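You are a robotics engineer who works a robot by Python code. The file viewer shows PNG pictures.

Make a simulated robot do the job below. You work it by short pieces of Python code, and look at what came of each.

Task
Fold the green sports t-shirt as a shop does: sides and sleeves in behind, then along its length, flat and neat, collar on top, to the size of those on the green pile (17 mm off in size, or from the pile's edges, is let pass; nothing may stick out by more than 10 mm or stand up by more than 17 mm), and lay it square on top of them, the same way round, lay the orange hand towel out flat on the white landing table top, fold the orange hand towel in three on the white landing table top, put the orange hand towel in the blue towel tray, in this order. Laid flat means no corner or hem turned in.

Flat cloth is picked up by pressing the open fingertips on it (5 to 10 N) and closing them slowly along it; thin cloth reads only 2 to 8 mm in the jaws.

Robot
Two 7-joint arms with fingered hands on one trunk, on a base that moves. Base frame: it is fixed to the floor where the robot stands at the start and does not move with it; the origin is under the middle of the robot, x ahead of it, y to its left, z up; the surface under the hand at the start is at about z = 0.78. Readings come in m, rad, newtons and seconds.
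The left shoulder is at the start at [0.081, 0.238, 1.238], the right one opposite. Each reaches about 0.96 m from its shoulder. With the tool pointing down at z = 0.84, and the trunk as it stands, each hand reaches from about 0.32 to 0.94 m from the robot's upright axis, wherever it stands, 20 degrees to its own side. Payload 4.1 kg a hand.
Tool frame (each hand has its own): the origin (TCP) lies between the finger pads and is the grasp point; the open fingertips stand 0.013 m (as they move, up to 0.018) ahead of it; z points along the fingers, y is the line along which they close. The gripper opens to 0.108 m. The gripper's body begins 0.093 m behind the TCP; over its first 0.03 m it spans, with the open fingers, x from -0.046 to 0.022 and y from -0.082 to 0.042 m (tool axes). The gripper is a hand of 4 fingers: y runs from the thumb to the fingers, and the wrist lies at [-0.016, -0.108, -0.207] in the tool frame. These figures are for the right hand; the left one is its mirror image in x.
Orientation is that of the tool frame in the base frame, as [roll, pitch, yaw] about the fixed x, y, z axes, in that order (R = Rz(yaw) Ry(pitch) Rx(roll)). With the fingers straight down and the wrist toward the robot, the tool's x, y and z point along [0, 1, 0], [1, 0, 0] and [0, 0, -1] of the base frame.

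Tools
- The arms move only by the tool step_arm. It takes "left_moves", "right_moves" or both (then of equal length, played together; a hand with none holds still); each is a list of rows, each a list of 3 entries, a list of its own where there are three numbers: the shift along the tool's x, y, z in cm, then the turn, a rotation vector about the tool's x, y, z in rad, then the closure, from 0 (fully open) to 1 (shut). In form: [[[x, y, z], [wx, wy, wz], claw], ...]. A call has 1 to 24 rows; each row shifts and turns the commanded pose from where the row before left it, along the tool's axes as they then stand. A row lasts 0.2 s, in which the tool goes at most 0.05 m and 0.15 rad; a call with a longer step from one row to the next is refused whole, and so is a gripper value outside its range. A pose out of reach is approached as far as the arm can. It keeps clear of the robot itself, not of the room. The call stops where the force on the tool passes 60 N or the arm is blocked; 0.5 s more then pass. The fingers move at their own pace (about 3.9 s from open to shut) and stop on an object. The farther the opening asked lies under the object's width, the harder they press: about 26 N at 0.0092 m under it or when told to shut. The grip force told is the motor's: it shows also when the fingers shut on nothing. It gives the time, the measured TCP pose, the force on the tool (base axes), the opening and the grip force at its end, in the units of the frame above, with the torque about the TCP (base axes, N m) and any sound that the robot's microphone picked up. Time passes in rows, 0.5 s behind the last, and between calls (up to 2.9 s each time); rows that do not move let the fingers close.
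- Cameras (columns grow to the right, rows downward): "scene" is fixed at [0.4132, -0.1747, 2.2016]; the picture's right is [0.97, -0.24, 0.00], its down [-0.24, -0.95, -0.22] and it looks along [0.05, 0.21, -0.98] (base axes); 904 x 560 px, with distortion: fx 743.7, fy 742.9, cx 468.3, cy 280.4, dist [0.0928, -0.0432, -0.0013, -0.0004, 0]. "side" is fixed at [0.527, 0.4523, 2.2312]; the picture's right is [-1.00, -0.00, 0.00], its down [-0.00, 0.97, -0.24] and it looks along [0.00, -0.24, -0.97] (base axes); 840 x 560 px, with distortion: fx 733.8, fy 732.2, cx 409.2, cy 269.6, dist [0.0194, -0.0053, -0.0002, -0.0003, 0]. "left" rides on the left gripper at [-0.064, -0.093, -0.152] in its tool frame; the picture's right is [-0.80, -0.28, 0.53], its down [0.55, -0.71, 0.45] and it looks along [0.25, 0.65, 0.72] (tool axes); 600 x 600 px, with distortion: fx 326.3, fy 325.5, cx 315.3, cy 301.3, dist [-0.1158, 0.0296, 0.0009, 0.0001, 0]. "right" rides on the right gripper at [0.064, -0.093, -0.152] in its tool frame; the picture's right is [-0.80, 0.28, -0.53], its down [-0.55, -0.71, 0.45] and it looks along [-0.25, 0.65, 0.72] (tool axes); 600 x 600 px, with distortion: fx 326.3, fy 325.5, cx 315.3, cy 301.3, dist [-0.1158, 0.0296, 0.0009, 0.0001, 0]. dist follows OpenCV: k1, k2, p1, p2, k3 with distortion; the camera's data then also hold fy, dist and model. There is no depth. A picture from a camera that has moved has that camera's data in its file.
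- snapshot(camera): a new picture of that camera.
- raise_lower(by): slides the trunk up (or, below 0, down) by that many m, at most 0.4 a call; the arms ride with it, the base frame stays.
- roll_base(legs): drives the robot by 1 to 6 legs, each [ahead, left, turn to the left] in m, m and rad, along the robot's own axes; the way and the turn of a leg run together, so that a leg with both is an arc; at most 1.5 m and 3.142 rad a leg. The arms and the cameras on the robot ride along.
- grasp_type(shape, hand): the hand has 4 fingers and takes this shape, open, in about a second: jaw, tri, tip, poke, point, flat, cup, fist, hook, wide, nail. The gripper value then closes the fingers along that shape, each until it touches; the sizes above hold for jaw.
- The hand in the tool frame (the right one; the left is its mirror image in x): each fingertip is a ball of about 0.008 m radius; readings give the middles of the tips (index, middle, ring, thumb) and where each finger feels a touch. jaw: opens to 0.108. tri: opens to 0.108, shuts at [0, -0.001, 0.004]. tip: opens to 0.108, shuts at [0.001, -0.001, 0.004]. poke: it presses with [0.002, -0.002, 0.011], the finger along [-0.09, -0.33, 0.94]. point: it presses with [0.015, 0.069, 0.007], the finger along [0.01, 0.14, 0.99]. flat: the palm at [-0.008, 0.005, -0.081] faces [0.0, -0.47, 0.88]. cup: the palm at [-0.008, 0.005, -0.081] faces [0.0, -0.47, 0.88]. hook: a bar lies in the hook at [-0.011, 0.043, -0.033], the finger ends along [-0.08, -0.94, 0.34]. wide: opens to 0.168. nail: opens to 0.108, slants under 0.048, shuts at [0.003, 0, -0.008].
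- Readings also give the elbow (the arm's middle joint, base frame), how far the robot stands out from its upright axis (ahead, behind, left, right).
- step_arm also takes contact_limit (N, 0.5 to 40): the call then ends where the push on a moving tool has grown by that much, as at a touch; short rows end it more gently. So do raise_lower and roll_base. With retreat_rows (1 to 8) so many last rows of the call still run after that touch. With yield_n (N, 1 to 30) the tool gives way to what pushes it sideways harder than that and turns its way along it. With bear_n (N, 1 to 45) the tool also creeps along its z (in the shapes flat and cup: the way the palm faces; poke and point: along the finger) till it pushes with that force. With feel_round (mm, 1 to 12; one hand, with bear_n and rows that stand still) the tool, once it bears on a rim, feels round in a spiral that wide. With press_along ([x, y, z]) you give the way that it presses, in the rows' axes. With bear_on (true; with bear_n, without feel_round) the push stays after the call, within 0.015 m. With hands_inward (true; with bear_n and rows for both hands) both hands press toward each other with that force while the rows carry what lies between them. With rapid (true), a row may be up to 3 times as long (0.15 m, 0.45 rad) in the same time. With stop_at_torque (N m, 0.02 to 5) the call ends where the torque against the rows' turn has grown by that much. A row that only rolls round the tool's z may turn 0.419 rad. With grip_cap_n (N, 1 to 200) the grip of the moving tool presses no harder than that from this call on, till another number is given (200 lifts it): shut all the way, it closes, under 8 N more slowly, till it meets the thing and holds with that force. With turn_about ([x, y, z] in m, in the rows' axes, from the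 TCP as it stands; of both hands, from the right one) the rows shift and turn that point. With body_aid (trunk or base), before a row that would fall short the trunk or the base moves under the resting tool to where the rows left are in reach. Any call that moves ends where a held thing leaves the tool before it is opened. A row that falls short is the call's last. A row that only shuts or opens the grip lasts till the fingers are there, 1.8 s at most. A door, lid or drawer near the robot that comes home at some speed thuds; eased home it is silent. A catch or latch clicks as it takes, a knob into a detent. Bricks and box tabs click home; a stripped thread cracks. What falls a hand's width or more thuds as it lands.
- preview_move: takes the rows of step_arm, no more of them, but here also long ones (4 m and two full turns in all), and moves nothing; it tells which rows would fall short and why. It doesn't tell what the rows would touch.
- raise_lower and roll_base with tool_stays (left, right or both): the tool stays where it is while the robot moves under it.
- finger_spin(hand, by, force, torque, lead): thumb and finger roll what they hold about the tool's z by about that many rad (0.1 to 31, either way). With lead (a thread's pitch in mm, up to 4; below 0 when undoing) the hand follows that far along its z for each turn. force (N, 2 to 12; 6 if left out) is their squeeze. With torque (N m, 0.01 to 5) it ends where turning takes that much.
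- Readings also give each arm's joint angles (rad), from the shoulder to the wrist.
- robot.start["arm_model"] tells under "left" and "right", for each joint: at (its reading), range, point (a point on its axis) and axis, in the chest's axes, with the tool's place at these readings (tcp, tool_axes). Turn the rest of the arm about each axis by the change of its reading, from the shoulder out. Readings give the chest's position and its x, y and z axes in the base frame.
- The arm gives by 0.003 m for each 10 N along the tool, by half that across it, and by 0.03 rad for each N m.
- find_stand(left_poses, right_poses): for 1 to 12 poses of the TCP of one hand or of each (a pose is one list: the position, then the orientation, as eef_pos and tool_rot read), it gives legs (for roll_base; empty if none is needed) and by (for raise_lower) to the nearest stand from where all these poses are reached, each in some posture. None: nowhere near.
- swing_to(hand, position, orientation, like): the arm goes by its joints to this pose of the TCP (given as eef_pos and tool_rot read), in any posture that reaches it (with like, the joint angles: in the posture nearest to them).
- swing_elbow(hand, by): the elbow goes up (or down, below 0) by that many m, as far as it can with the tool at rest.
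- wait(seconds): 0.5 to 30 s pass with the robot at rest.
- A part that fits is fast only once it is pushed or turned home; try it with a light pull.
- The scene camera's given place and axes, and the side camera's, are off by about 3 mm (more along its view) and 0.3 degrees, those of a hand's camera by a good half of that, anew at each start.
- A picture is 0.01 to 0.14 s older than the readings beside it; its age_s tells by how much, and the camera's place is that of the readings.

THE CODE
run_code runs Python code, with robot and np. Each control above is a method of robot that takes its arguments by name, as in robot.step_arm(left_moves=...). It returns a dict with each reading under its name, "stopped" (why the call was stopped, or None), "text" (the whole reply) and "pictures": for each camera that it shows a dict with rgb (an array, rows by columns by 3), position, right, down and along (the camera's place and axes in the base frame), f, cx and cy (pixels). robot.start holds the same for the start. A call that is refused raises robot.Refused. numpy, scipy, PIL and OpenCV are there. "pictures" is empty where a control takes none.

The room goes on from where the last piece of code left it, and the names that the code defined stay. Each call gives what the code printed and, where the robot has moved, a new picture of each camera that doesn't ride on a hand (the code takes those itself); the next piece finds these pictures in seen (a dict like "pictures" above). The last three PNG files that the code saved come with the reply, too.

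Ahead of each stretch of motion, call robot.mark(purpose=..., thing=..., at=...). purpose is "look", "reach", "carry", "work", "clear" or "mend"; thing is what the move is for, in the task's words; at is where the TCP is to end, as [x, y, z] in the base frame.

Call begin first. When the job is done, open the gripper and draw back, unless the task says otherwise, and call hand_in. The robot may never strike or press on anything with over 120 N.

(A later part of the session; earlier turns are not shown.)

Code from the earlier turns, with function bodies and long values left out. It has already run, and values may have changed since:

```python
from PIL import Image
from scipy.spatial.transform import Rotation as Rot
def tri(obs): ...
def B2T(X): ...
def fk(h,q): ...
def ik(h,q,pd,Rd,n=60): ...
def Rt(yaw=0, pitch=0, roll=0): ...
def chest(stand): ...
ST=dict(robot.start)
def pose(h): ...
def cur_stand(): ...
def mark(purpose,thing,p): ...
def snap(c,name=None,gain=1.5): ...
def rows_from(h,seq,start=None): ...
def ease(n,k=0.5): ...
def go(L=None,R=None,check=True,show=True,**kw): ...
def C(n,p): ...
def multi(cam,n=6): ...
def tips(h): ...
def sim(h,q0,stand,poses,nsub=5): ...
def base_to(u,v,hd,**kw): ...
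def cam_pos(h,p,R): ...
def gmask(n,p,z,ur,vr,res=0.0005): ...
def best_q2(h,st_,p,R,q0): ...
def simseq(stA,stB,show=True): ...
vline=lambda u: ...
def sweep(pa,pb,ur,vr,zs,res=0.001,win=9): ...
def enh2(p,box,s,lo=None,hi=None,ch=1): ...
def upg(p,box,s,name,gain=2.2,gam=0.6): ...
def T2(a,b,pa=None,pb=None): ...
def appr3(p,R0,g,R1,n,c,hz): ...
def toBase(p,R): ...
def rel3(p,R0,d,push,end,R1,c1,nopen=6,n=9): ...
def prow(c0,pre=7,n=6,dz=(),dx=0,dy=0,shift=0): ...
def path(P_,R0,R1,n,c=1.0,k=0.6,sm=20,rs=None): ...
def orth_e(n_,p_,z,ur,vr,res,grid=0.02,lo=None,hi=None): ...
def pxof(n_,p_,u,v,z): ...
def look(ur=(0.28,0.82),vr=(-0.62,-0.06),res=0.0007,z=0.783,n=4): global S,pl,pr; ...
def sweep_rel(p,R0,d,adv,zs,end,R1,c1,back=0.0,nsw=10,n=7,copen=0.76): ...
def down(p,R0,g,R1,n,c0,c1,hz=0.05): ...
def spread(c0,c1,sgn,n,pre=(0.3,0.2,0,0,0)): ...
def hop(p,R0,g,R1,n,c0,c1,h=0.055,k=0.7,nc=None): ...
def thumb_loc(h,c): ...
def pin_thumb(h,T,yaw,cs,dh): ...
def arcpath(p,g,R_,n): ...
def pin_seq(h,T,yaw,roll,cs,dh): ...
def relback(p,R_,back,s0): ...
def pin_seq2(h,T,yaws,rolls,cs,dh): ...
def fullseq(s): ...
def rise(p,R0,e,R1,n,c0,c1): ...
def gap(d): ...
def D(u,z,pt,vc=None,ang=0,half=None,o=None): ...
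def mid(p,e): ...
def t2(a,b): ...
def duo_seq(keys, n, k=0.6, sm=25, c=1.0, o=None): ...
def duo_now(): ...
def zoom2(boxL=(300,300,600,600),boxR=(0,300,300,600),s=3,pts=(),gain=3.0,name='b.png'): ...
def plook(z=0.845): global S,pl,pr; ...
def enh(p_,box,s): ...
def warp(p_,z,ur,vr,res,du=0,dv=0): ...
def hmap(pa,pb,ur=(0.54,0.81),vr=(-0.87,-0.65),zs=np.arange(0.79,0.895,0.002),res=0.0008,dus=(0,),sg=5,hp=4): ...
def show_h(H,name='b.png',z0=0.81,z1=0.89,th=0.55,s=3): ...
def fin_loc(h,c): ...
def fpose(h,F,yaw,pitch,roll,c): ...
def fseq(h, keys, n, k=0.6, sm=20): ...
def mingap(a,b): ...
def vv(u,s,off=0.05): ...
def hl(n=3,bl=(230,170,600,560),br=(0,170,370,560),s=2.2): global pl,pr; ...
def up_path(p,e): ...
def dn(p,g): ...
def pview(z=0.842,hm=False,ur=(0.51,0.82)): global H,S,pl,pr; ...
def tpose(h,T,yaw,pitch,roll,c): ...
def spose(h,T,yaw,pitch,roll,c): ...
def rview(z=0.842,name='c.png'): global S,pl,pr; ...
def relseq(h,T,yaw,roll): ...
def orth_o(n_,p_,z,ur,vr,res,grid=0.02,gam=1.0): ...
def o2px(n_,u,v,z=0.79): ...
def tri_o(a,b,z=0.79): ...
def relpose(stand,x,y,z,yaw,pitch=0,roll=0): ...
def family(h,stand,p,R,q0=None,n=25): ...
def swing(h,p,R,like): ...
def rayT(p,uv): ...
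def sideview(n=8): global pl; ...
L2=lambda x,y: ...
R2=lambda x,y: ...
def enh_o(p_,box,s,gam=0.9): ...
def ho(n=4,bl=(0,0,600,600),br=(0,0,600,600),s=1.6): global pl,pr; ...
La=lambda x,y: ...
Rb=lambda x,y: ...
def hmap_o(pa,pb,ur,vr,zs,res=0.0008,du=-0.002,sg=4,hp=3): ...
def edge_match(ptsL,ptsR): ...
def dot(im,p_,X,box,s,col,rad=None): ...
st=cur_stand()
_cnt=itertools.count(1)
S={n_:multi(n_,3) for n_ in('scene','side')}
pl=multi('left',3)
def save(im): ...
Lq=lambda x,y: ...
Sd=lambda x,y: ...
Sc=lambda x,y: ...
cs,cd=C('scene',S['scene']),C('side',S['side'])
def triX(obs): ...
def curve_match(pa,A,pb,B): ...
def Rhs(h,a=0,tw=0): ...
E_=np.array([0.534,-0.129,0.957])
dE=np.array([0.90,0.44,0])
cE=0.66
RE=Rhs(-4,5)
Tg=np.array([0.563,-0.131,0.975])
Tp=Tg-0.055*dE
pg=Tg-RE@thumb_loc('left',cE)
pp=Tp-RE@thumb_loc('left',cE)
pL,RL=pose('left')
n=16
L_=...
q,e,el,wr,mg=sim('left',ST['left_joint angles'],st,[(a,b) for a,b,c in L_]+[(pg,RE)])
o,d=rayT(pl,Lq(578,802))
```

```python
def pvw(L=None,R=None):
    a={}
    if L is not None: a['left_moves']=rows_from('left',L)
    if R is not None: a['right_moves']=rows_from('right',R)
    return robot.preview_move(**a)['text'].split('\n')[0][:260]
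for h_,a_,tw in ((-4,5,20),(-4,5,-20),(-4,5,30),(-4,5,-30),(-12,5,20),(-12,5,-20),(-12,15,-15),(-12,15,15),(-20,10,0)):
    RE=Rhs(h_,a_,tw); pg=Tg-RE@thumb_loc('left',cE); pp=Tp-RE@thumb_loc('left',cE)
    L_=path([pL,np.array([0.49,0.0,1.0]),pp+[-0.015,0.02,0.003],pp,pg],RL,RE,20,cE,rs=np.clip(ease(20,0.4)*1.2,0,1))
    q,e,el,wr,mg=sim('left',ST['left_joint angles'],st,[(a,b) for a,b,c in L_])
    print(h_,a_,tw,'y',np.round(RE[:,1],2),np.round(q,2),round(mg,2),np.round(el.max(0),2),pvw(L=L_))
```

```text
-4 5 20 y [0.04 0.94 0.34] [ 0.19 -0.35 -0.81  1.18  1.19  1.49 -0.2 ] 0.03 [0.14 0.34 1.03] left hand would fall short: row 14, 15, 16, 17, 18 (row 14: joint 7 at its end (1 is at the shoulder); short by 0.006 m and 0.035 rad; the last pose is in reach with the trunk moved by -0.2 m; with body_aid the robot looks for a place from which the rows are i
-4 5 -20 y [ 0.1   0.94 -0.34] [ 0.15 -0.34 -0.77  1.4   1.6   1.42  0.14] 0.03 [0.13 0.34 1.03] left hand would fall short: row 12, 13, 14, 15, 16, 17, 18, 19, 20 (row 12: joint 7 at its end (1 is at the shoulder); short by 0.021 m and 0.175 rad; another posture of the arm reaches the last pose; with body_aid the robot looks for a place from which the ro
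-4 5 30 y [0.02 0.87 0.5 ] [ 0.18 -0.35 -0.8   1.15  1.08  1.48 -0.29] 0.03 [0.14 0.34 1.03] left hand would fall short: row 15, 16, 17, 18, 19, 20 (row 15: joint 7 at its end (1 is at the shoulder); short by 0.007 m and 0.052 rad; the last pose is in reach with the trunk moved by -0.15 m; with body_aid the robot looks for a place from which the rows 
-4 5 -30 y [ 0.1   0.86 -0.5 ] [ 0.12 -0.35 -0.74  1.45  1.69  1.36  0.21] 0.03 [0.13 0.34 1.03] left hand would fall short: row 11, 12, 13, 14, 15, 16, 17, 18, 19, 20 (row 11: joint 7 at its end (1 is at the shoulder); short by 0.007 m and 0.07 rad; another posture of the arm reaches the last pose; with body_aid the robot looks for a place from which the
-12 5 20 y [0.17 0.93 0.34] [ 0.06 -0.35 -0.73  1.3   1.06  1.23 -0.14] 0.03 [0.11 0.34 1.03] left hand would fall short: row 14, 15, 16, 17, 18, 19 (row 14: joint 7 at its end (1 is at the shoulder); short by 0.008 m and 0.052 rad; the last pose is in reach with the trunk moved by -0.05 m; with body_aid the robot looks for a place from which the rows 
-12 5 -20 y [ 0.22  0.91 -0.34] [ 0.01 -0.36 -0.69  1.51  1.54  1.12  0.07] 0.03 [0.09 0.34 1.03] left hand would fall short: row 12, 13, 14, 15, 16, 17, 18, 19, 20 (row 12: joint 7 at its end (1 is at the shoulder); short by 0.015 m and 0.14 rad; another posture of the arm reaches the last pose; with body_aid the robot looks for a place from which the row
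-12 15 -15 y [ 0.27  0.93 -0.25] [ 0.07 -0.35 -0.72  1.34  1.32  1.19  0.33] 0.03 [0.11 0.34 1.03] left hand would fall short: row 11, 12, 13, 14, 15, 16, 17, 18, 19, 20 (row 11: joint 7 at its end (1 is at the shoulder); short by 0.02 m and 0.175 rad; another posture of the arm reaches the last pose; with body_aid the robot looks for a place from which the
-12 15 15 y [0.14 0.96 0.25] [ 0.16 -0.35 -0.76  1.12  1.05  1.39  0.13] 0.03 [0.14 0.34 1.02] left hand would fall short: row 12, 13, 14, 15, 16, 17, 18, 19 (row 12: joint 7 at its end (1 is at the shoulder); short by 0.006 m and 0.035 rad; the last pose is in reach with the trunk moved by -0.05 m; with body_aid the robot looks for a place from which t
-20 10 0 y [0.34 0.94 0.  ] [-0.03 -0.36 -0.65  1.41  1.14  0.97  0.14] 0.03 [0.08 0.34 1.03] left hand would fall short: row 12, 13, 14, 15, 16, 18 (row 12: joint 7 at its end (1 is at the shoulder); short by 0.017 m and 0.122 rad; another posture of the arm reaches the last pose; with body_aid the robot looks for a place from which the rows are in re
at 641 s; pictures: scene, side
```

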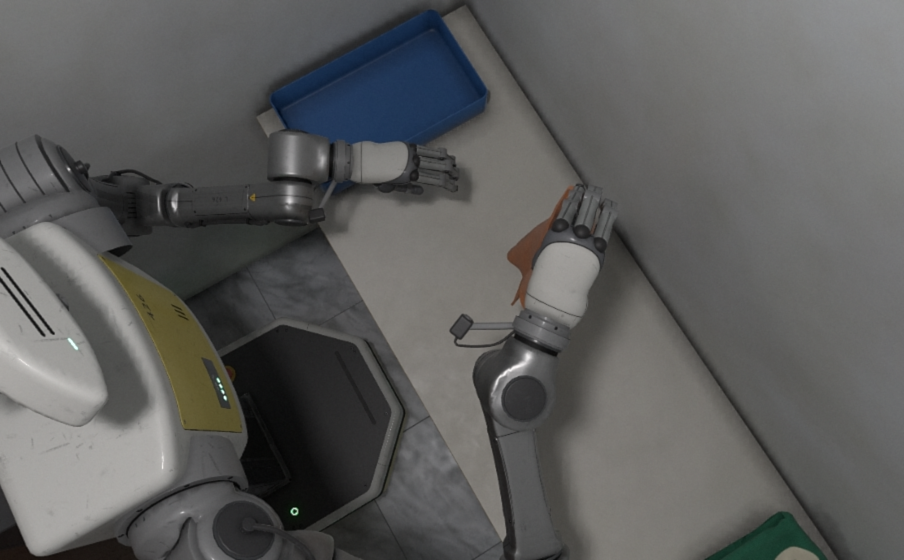

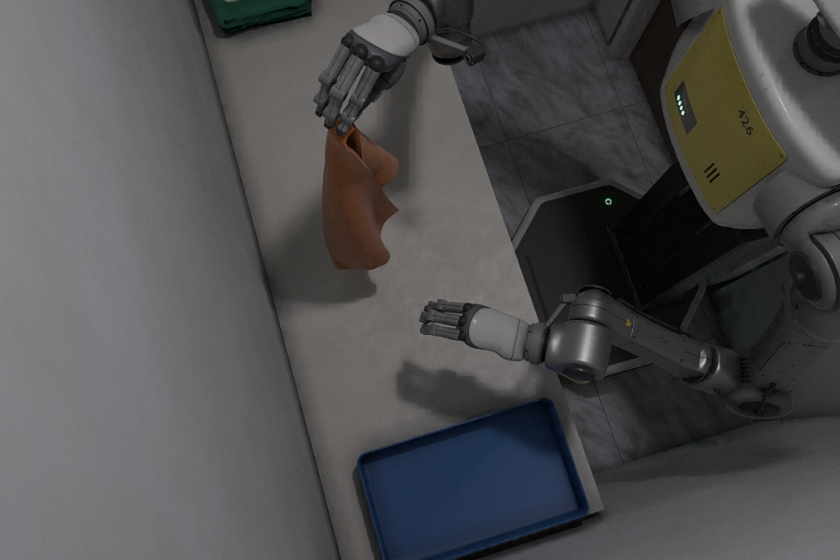

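```python
def jpath(h,qa,qb,stand,n,c,k=0.6):
    c_,Rc_=chest(stand); p0,R0=pose(h); pf,Rf,_,_=fk(h,np.array(qa)); dp=p0-(Rc_@pf+c_); out=[]
    for i,s in enumerate(ease(n,k)):
        p_,R__,_,_=fk(h,np.array(qa)+(np.array(qb)-np.array(qa))*s); out.append((Rc_@p_+c_+dp*(1-s),Rc_@R__,float(np.broadcast_to(c,(n,))[i])))
    return out
def solve(h,stand,p,R,q0):
    c_,Rc_=chest(stand); return ik(h,q0,Rc_.T@(np.array(p)-c_),Rc_.T@R,n=120)
pR,RR=pose('right'); pL,RL=pose('left'); st=cur_stand()
rot=-42; topR=(np.array([0.625,-0.085,1.39]),Rt(35+rot,65,0)); Rz=Rot.from_euler('z',np.radians(rot)).as_matrix()
E2=topR[0]+Rz@(E_-pR); dE2=Rz@dE; print(E2,dE2)
RE=Rhs(-40,5,10); Tp=topR[0]+Rz@(Tg-pR)-0.075*dE2; pp=Tp-RE@thumb_loc('left',cE); print(Tp,pp)
qb,e=solve('left',st,pp,RE,[-0.1,0.2,-0.45,1.9,1.0,0.4,0.2]); print(np.round(qb,2),e)
n=16
L_=jpath('left',ST['left_joint angles'],qb,st,n,np.minimum(cE,np.linspace(0.47,0.75,n)))
R_=path([pR,topR[0]],RR,topR[1],n,1.0)
for p,R,c in L_: print(np.round(p,3),np.round(p+R@thumb_loc('left',c),3),np.round(p+R@fin_loc('left',c),3),np.round(cam_pos('left',p,R),3))
q,e,el,wr,mg=sim('right',ST['right_joint angles'],st,[(a,b) for a,b,c in R_]); print(np.round(q,2),round(mg,2),np.round(el[-1],2))
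q,e,el,wr,mg=sim('left',ST['left_joint angles'],st,[(a,b) for a,b,c in L_]); print(np.round(q,2),round(mg,2),np.round(el[-1],2),np.round(el.max(0),2))
print(pvw(L_,R_))
```

```text
[ 0.56355271 -0.04108074  0.9567    ] [ 0.96324781 -0.27523382  0.        ]
[ 0.51152207 -0.04132928  0.9747    ] [ 0.52558438 -0.01984964  0.98070007]
[-0.29 -0.14 -0.53  1.86  1.1   0.34  0.09] 4.728716120572824e-05
[0.518 0.091 1.018] [0.497 0.106 0.993] [0.55  0.084 1.038] [0.342 0.123 1.078]
[0.517 0.078 1.015] [0.496 0.091 0.99 ] [0.548 0.073 1.034] [0.341 0.116 1.074]
[0.516 0.063 1.013] [0.495 0.074 0.987] [0.546 0.059 1.031] [0.341 0.108 1.07 ]
[0.514 0.046 1.011] [0.494 0.055 0.986] [0.544 0.044 1.029] [0.34  0.099 1.065]
[0.513 0.029 1.011] [0.493 0.035 0.985] [0.542 0.03  1.028] [0.34  0.089 1.06 ]
[0.512 0.014 1.012] [0.493 0.016 0.987] [0.541 0.016 1.028] [0.339 0.078 1.055]
[5.120e-01 1.000e-03 1.013e+00] [ 0.493 -0.001  0.989] [0.541 0.006 1.027] [0.339 0.067 1.05 ]
[ 0.513 -0.01   1.014] [ 0.495 -0.015  0.992] [ 0.541 -0.002  1.027] [0.339 0.057 1.045]
[ 0.515 -0.017  1.015] [ 0.497 -0.026  0.995] [ 0.543 -0.007  1.025] [0.339 0.047 1.041]
[ 0.518 -0.021  1.013] [ 0.5   -0.033  0.996] [ 0.544 -0.009  1.021] [0.339 0.038 1.036]
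[ 0.52  -0.023  1.01 ] [ 0.504 -0.037  0.995] [ 0.545 -0.01   1.015] [0.34  0.029 1.032]
[ 0.523 -0.023  1.005] [ 0.506 -0.04   0.993] [ 0.547 -0.008  1.007] [0.34  0.021 1.027]
[ 0.524 -0.022  0.999] [ 0.509 -0.041  0.988] [ 0.548 -0.006  0.999] [0.34  0.015 1.023]
[ 0.525 -0.021  0.992] [ 0.51  -0.041  0.983] [ 0.548 -0.004  0.99 ] [0.34  0.009 1.02 ]
[ 0.526 -0.021  0.986] [ 0.511 -0.041  0.979] [ 0.547 -0.003  0.982] [0.34  0.005 1.016]
[ 0.526 -0.02   0.981] [ 0.512 -0.041  0.975] [ 0.547 -0.001  0.976] [3.400e-01 1.000e-03 1.014e+00]
[ 1.    0.47 -0.92  2.17 -0.59 -1.69  1.11] 0.18 [ 0.41 -0.35  1.2 ]
[-0.34 -0.26 -0.48  1.81  0.72  0.27  0.39] 0.14 [-0.02  0.11  1.  ] [0.05 0.34 1.  ]
every row is in reach
at 641 s; pictures: scene, side
```

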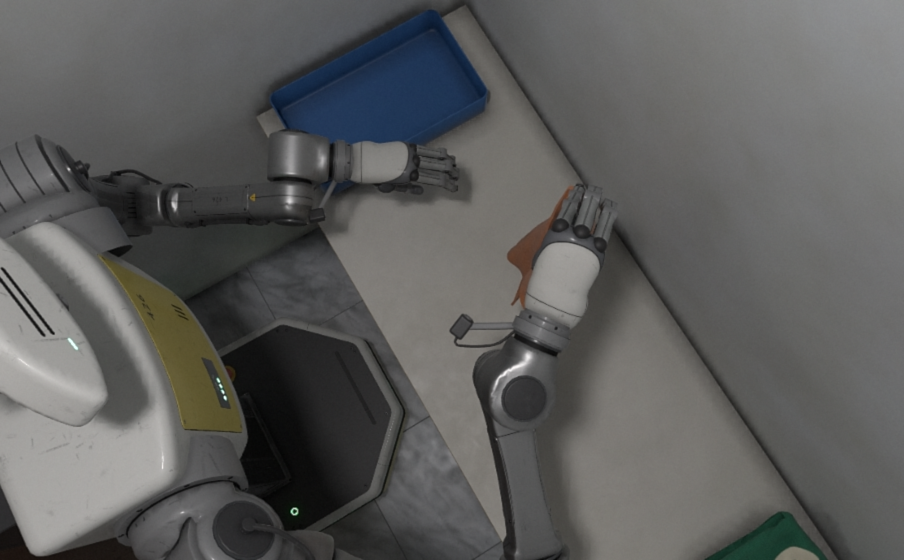

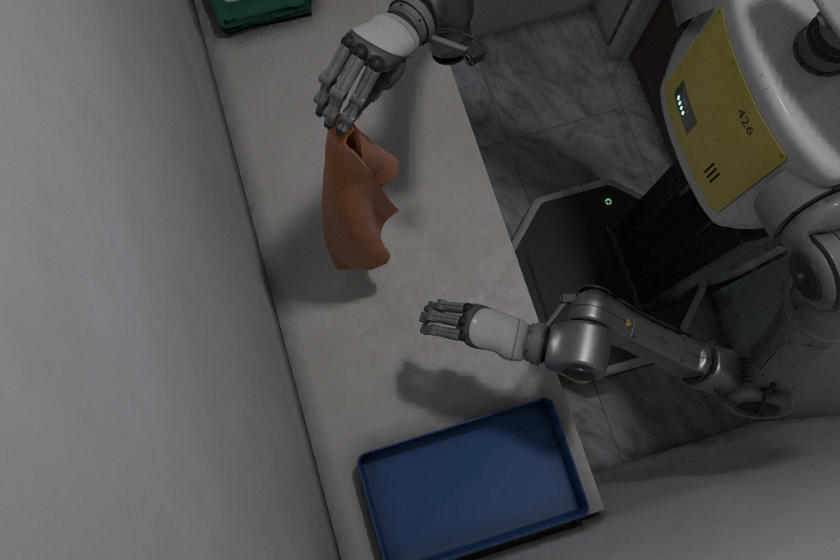

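```python
mark('reach','orange hand towel',L_[-1][0])
r=go(L=L_,R=R_)
```

```text
left p [ 0.525  -0.02    0.9818] yaw 50.8 z [ 0.76 -0.64  0.09] F [-1.2  2.2  0.8] w 0.0378 gf 0.0 elb [0.05 0.26 0.98] q [-0.08  0.17 -0.77  1.88  1.53  0.72 -0.1 ]
right p [ 0.6243 -0.0842  1.3898] yaw -7.5 z [ 0.9  -0.1  -0.42] F [-0.9 -1.  -2.1] w 0.0 gf 26.0 elb [ 0.4  -0.35  1.2 ] q [ 0.99  0.46 -0.92  2.16 -0.6  -1.67  1.11]
t 645.1 base [-0.012 -0.016] hd -0.5 chest z 1.3604 out [0.66, 0.29, 0.35, 0.4]
{"left joints allow a turn about the tool's z of": [6.283, -1.047], "right joints allow a turn about the tool's z of": [1.396, -5.934]}
at 645 s; pictures: scene, side
```

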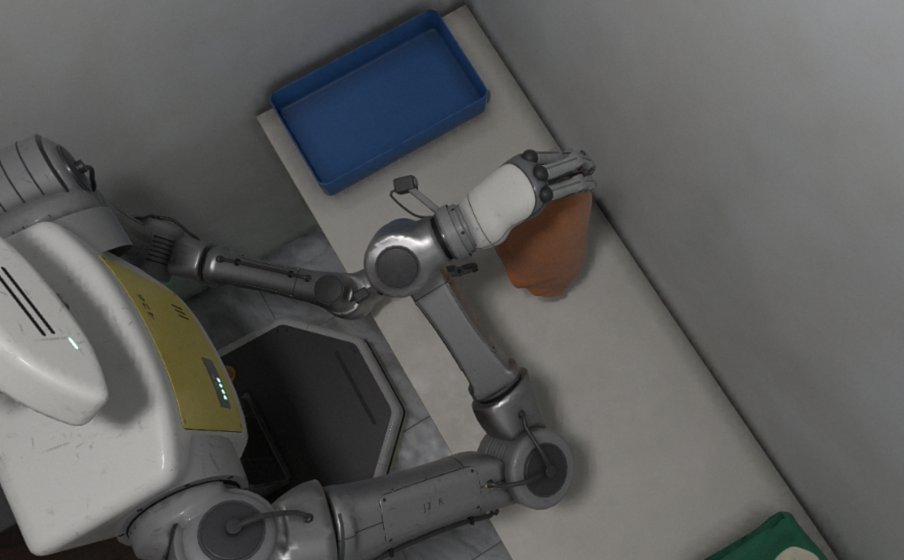

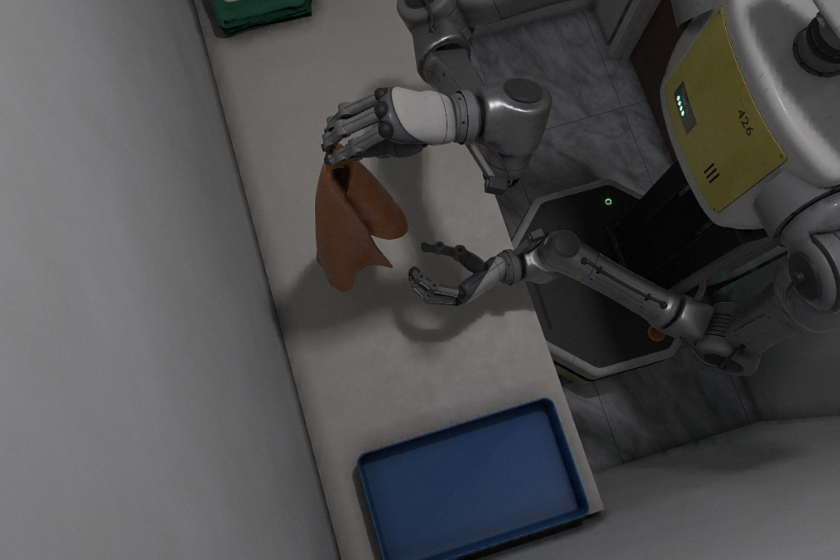

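```python
S={n_:multi(n_,3) for n_ in('scene','side')}; pl=multi('left',3)
print(save(np.hstack([enh_o(pl,(200,100,600,600),1.7),enh_o(S['side'],(300,140,420,310),5),enh_o(S['scene'],(470,140,590,310),5)])))
print(tips('left'))
```

```text
p003.png
[[ 0.54317057 -0.00390872  0.994614  ]
 [ 0.5453684  -0.00141654  0.97695873]
 [ 0.54635613  0.00215607  0.95947185]
 [ 0.51078269 -0.04207199  0.97578715]]
at 648 s; pictures: p003.png
```

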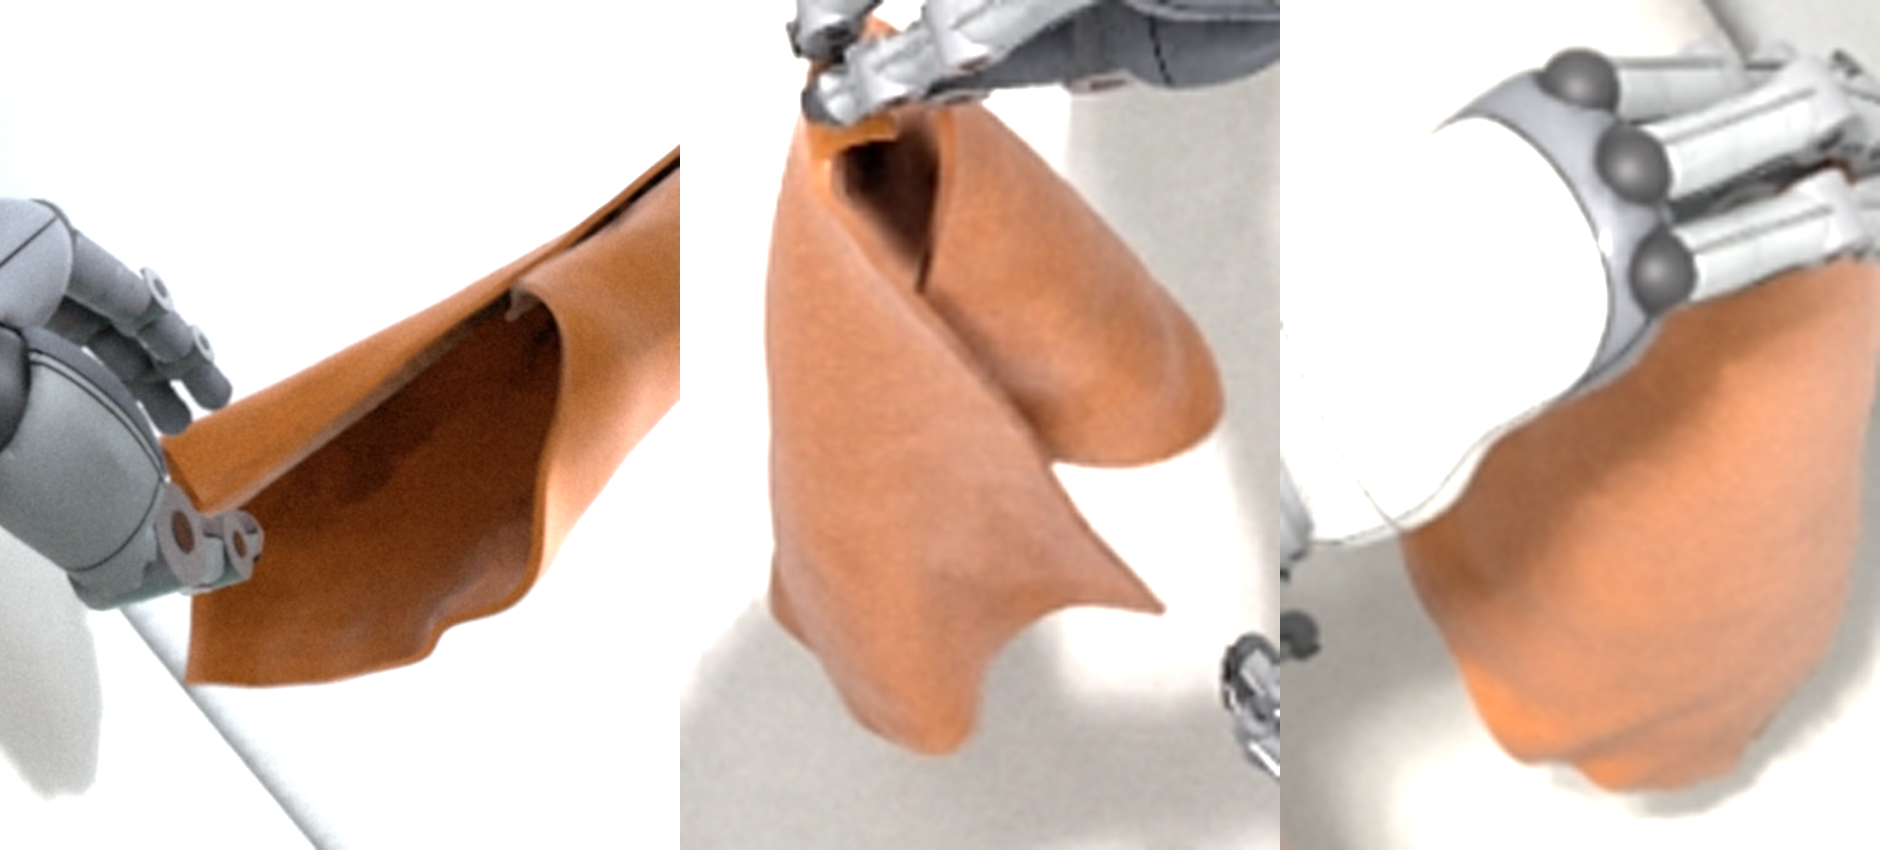

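```python
def omask(p_):
    im=np.asarray(p_['rgb'],np.float32); return (im[...,0]-im[...,2])/(im[...,0]+im[...,2]+5)>0.28
tr=[]
for i in range(14):
    r_=robot.snapshot(camera='side'); p_=r_['pictures']['side']; m=omask(p_)[245:290,360:408]; ys,xs=np.nonzero(m); k=np.argmax(xs+0.35*ys)
    tr.append((r_.get('time',0),xs[k]+360,ys[k]+245))
print(np.array(tr))
sd=snap('side'); pl=snap('left')
print(save(np.hstack([enh_o(pl,(240,250,440,480),3.7),enh_o(sd,(340,220,440,305),10)[:851]][:1]+[np.pad(enh_o(sd,(340,220,440,305),10),((0,1),(0,0),(0,0)))])))
```

```text
[[  0 394 255]
 [  0 394 255]
 [  0 393 254]
 [  0 393 255]
 [  0 395 255]
 [  0 393 255]
 [  0 392 254]
 [  0 392 255]
 [  0 391 255]
 [  0 392 255]
 [  0 391 255]
 [  0 393 255]
 [  0 396 255]
 [  0 394 255]]
p004.png
at 648 s; pictures: p004.png
```

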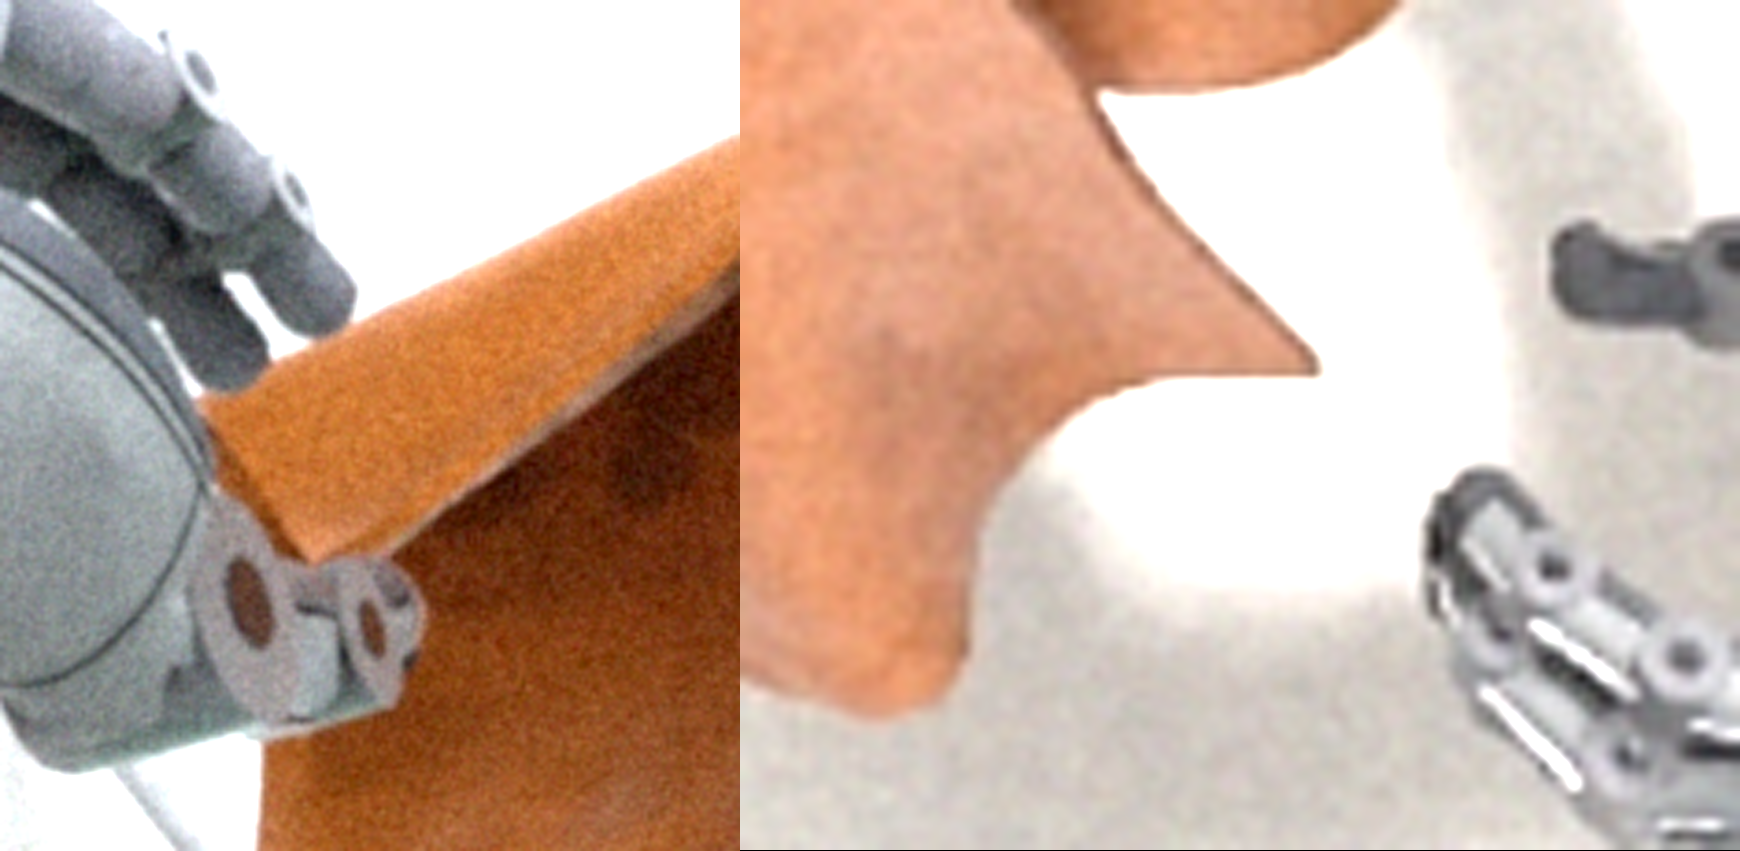

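```python
S['side']=multi('side',4); pl=multi('left',4); cd=C('side',S['side'])
Lq=lambda x,y:((x+0.5)/3.7+240-0.5,(y+0.5)/3.7+250-0.5); Sd=lambda x,y:((x-740+0.5)/10+340-0.5,(y+0.5)/10+220-0.5)
print('corner',triX([(pl,Lq(312,561)),(cd,Sd(1321,373))]))
print(curve_match(pl,[Lq(*p) for p in ((385,553),(450,498),(550,420),(700,300))],cd,[Sd(*p) for p in ((1321,373),(1312,352),(1250,292),(1190,230),(1130,155),(1095,90),(1020,0))]))
print(curve_match(pl,[Lq(*p) for p in ((285,525),(255,480),(215,420))],cd,[Sd(*p) for p in ((1321,373),(1250,374),(1170,376),(1100,395),(1040,450),(985,530),(965,660))]))
print(save(np.hstack([enh_o(pl,(240,250,440,480),3.7)[:850],enh_o(S['side'],(340,220,440,305),10)])))
```

```text
corner (array([ 0.5605, -0.0422,  0.9609]), [array([-0.2, -0.1]), array([ 0. , -0.1])])
[[ 0.5654 -0.0504  0.9717  0.    ]
 [ 0.5685 -0.0502  0.9875  0.    ]
 [ 0.5736 -0.051   1.0116  0.    ]
 [ 0.581  -0.0521  1.0496  0.2   ]]
[[ 0.6154 -0.0432  0.9478  0.    ]
 [ 0.6268 -0.0321  0.9461  0.1   ]
 [ 0.6345 -0.0151  0.9455  0.2   ]]
p005.png
at 648 s; pictures: p005.png
```

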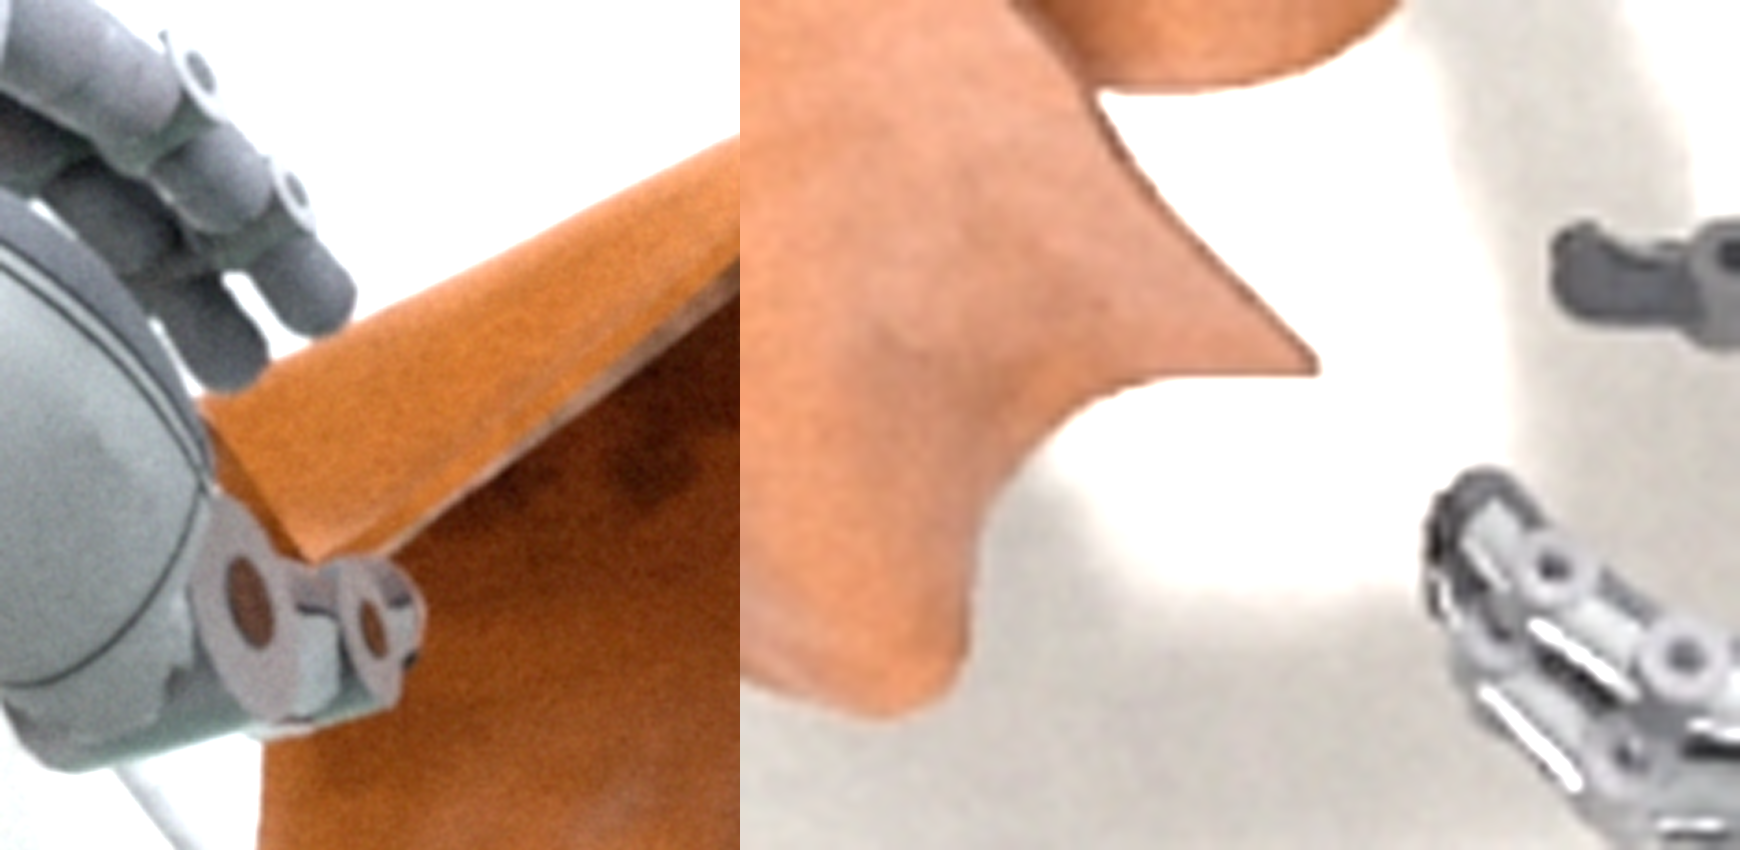

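```python
pL,RL=pose('left'); RE=Rhs(-24,8,5); g=np.array([0.587,-0.048,0.977])
L_=path([pL,np.array([0.555,-0.041,0.979]),g+[0,0.003,0]],RL,RE,7,cE)
L_+=[(g+[0,0.003*(1-(i+1)/7),0],RE,min(1,cE+0.05*(i+1))) for i in range(7)]+[(g,RE,1.0)]*2
for p,R,c in L_[:8]: print(np.round(p,3),np.round(p+R@thumb_loc('left',c),3),np.round(p+R@fin_loc('left',c),3))
mark('reach','orange hand towel',g)
r=go(L=L_)
S['side']=multi('side',3); pl=multi('left',3)
print(save(np.hstack([enh_o(pl,(240,250,440,480),3.7)[:850],enh_o(S['side'],(330,220,430,305),10)])))
```

```text
[ 0.53  -0.023  0.981] [ 0.516 -0.045  0.976] [ 0.551 -0.005  0.976]
[ 0.538 -0.029  0.981] [ 0.525 -0.051  0.975] [ 0.558 -0.009  0.975]
[ 0.548 -0.036  0.98 ] [ 0.536 -0.059  0.975] [ 0.567 -0.016  0.974]
[ 0.559 -0.042  0.979] [ 0.549 -0.065  0.974] [ 0.577 -0.02   0.973]
[ 0.571 -0.043  0.978] [ 0.562 -0.067  0.974] [ 0.588 -0.021  0.971]
[ 0.581 -0.044  0.977] [ 0.573 -0.069  0.974] [ 0.597 -0.022  0.971]
[ 0.587 -0.045  0.977] [ 0.579 -0.07   0.973] [ 0.603 -0.022  0.97 ]
[ 0.587 -0.045  0.977] [ 0.58  -0.068  0.974] [ 0.602 -0.025  0.97 ]
left p [ 0.5873 -0.0476  0.977 ] yaw 66.5 z [ 0.9  -0.41  0.14] F [-1.5  3.4  0.8] w 0.0042 gf 25.3 elb [0.13 0.19 0.98] q [ 0.13 -0.02 -0.81  1.59  1.52  1.09 -0.02]
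right p [ 0.6244 -0.0846  1.3895] yaw -7.4 z [ 0.9  -0.1  -0.42] F [-0.6 -0.6 -2.7] w 0.0 gf 26.0 elb [ 0.4  -0.35  1.2 ] q [ 0.99  0.46 -0.92  2.17 -0.6  -1.67  1.11]
t 653.8 base [-0.012 -0.016] hd -0.5 chest z 1.36 out [0.66, 0.29, 0.31, 0.4]
{'left_mean force': [-2.29, 2.77, 0.73], 'right_mean force': [-0.43, -0.72, -2.7], "left joints allow a turn about the tool's z of": [6.283, -1.396]}
p006.png
at 654 s; pictures: scene, side, p006.png
```

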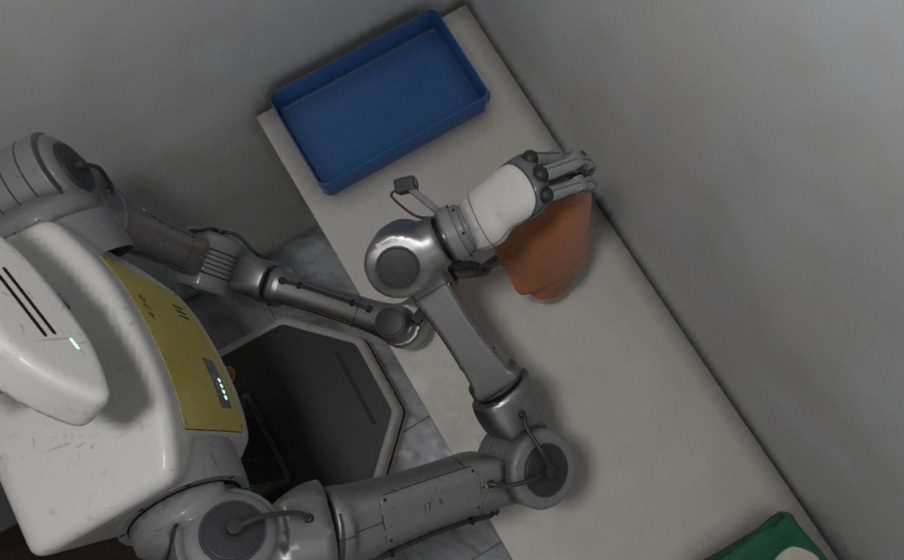

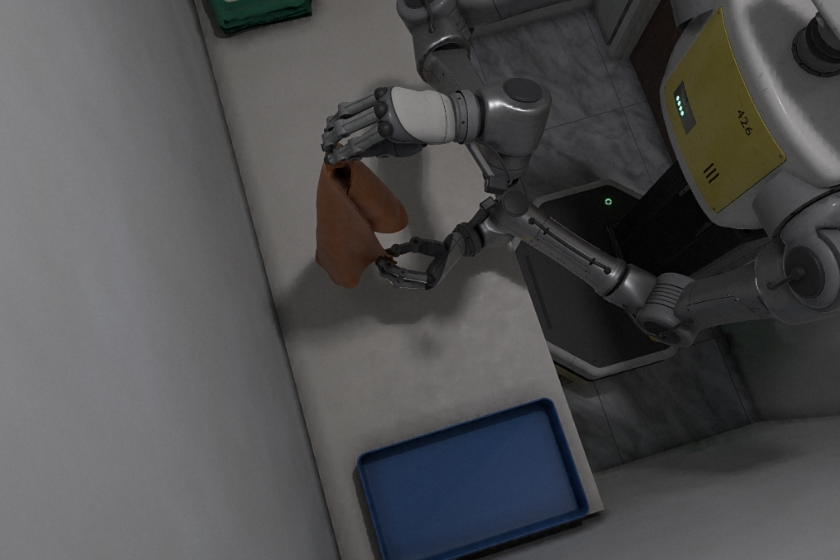

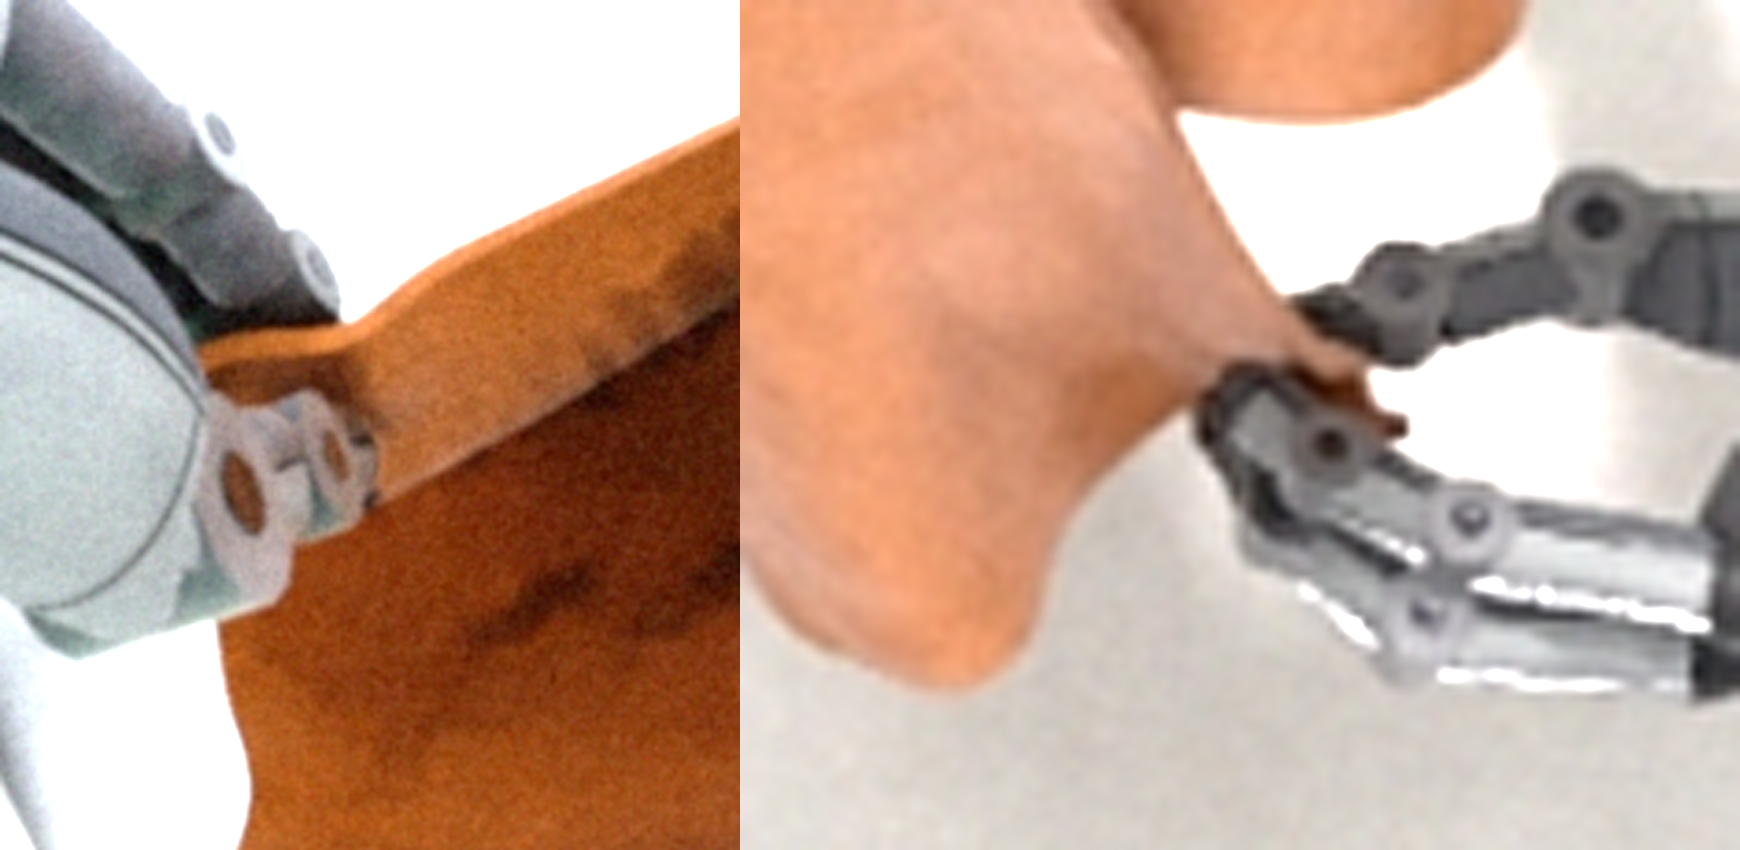

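```python
pL,RL=pose('left'); pR,RR=pose('right'); st=cur_stand()
c0=0.5*(pL+pR); d0=pR-pL; D0=np.linalg.norm(d0); print(D0,c0)
c1=np.array([0.69,-0.09,1.145]); D1=0.412; n=22
def spread_seq(RL1,RR1,qLb=None):
    s=ease(n,0.6); L_=[];R_=[]; u0=d0/D0; u1=np.array([0,-1.,0]); om=np.arccos(u0@u1)
    rvL=Rot.from_matrix(RL.T@RL1).as_rotvec(); rvR=Rot.from_matrix(RR.T@RR1).as_rotvec()
    JL=None if qLb is None else jpath('left',ST['left_joint angles'],qLb,st,n,1.0)
    for i,a in enumerate(s):
        d=(np.sin((1-a)*om)*u0+np.sin(a*om)*u1)/np.sin(om); D=D0+(D1-D0)*a-0.02*np.sin(np.pi*a); c=c0+(c1-c0)*a+[0,0,0.012*np.sin(np.pi*a)]
        L_.append((c-d*D/2,RL@Rot.from_rotvec(rvL*a).as_matrix() if JL is None else JL[i][1],1.0)); R_.append((c+d*D/2,RR@Rot.from_rotvec(rvR*a).as_matrix(),1.0))
    return L_,R_
for pt in (55,70,85):
    RL1=Rt(-19,pt,0); RR1=Rt(58,60,0)
    qLb,e=solve('left',st,c1+[0,D1/2,0],RL1,[0.4,0.2,-0.5,1.9,0.3,-0.4,0.3])
    for nm,qq in (('slerp',None),('joint',qLb)):
        L_,R_=spread_seq(RL1,RR1,qq)
        q,e,el,wr,mg=sim('left',ST['left_joint angles'],st,[(a,b) for a,b,c in L_])
        print(pt,nm,np.round(qLb,2),np.round(q,2),round(mg,2),np.round(el.max(0),2),pvw(L_,R_))
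q,e,el,wr,mg=sim('right',ST['right_joint angles'],st,[(a,b) for a,b,c in R_]); print(np.round(q,2),round(mg,2),np.round(el.min(0),2))
```

```text
0.4158142253458869 [ 0.60582077 -0.06607999  1.18325   ]
55 slerp [ 0.26  0.19 -0.29  2.   -0.01 -0.58  0.27] [ 0.74  0.99 -0.87  2.09  2.81  0.79 -1.66] 0.05 [0.31 0.5  1.22] every row is in reach
55 joint [ 0.26  0.19 -0.29  2.   -0.01 -0.58  0.27] [ 0.81  1.02 -0.97  2.1   2.77  0.83 -1.56] 0.09 [0.32 0.51 1.24] every row is in reach
70 slerp [ 0.18  0.1  -0.25  1.89 -0.01 -0.16  0.16] [ 0.5   0.83 -0.72  2.06  2.29  0.67 -1.48] 0.39 [0.26 0.47 1.14] every row is in reach
70 joint [ 0.18  0.1  -0.25  1.89 -0.01 -0.16  0.16] [ 0.45  0.79 -0.65  2.06  2.32  0.61 -1.55] 0.39 [0.25 0.46 1.12] every row is in reach
85 slerp [ 0.17  0.07 -0.24  1.73  0.07  0.26  0.05] [ 0.32  0.59 -0.61  1.93  1.54  0.57 -1.05] 0.39 [0.22 0.41 1.05] every row is in reach
85 joint [ 0.17  0.07 -0.24  1.73  0.07  0.26  0.05] [ 0.25  0.45 -0.47  1.92  1.4   0.4  -1.01] 0.39 [0.2  0.39 1.04] every row is in reach
[ 0.5   0.93 -0.61  1.31 -0.16  0.81  1.21] 0.24 [ 0.21 -0.56  1.17]
at 654 s; pictures: scene, side
```

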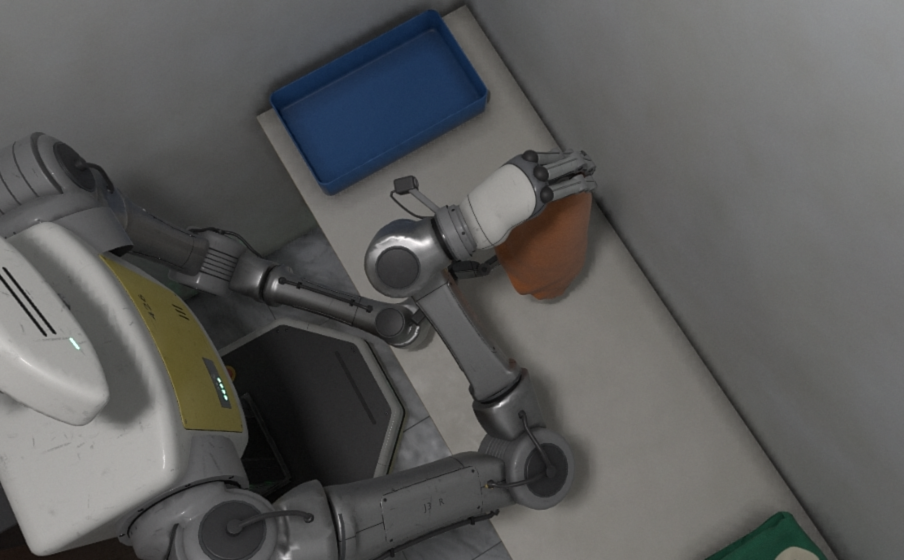

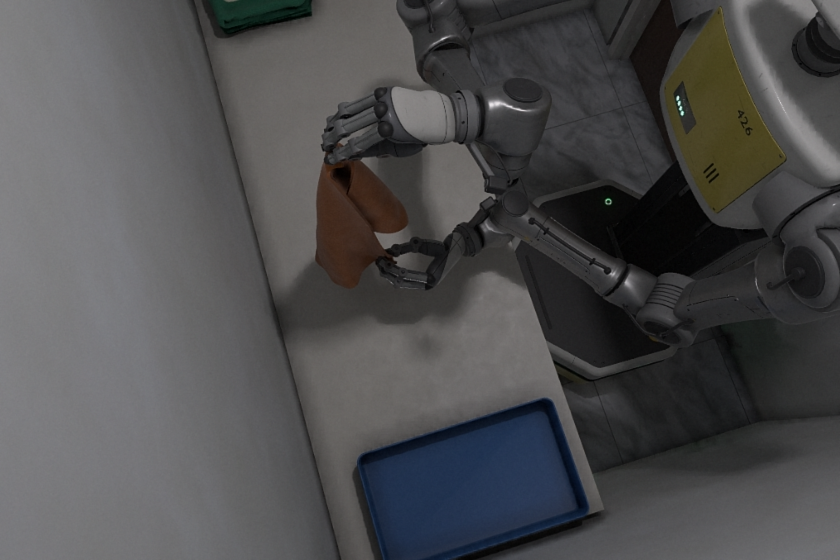

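```python
mark('carry','orange hand towel',(0.587,-0.22,0.977))
r=base_to(-0.015,-0.19,0)
pL,RL=pose('left'); pR,RR=pose('right'); st=cur_stand()
c0=0.5*(pL+pR); d0=pR-pL; D0=np.linalg.norm(d0); print(D0,c0)
c1=np.array([0.69,-0.21,1.145]); D1=0.412; n=22
RL1=Rt(-19,72,0); RR1=Rt(55,62,0)
qLb,e=solve('left',st,c1+[0,D1/2,0],RL1,[0.4,0.2,-0.5,1.9,0.3,-0.4,0.3])
L_,R_=spread_seq(RL1,RR1,None)
for h,s_ in(('left',L_),('right',R_)):
    q,e,el,wr,mg=sim(h,ST[h+'_joint angles'],st,[(a,b) for a,b,c in s_]); print(h,np.round(q,2),round(e,4),round(mg,2),'elb',np.round(el[-1],2),np.round(el.min(0),2),np.round(el.max(0),2))
print(pvw(L_,R_))
```

```text
left p [ 0.584  -0.2127  0.9768] yaw 67.0 z [ 0.91 -0.4   0.14] F [-0.6  2.7  0.7] w 0.0042 gf 26.3 elb [0.12 0.02 0.98] q [ 0.13 -0.02 -0.81  1.58  1.51  1.09 -0.02]
right p [ 0.6216 -0.2494  1.3895] yaw -7.0 z [ 0.9  -0.1  -0.42] F [ 0.  -0.9 -2.9] w 0.0 gf 25.8 elb [ 0.4  -0.52  1.2 ] q [ 0.99  0.46 -0.92  2.17 -0.6  -1.67  1.11]
t 656.1 base [-0.014 -0.187] hd -0.0 chest z 1.36 out [0.66, 0.29, 0.31, 0.4]
0.41602752312797764 [ 0.60276846 -0.23103279  1.18315   ]
left [ 0.43  0.88 -0.66  2.04  2.15  0.6  -1.31] 0.0 0.39 elb [0.23 0.32 1.14] [0.13 0.02 0.98] [0.23 0.32 1.14]
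right [ 0.44  0.83 -0.53  1.42 -0.26  0.65  1.22] 0.0001 0.24 elb [ 0.24 -0.69  1.13] [ 0.22 -0.71  1.13] [ 0.41 -0.52  1.19]
every row is in reach
at 656 s; pictures: scene, side
```

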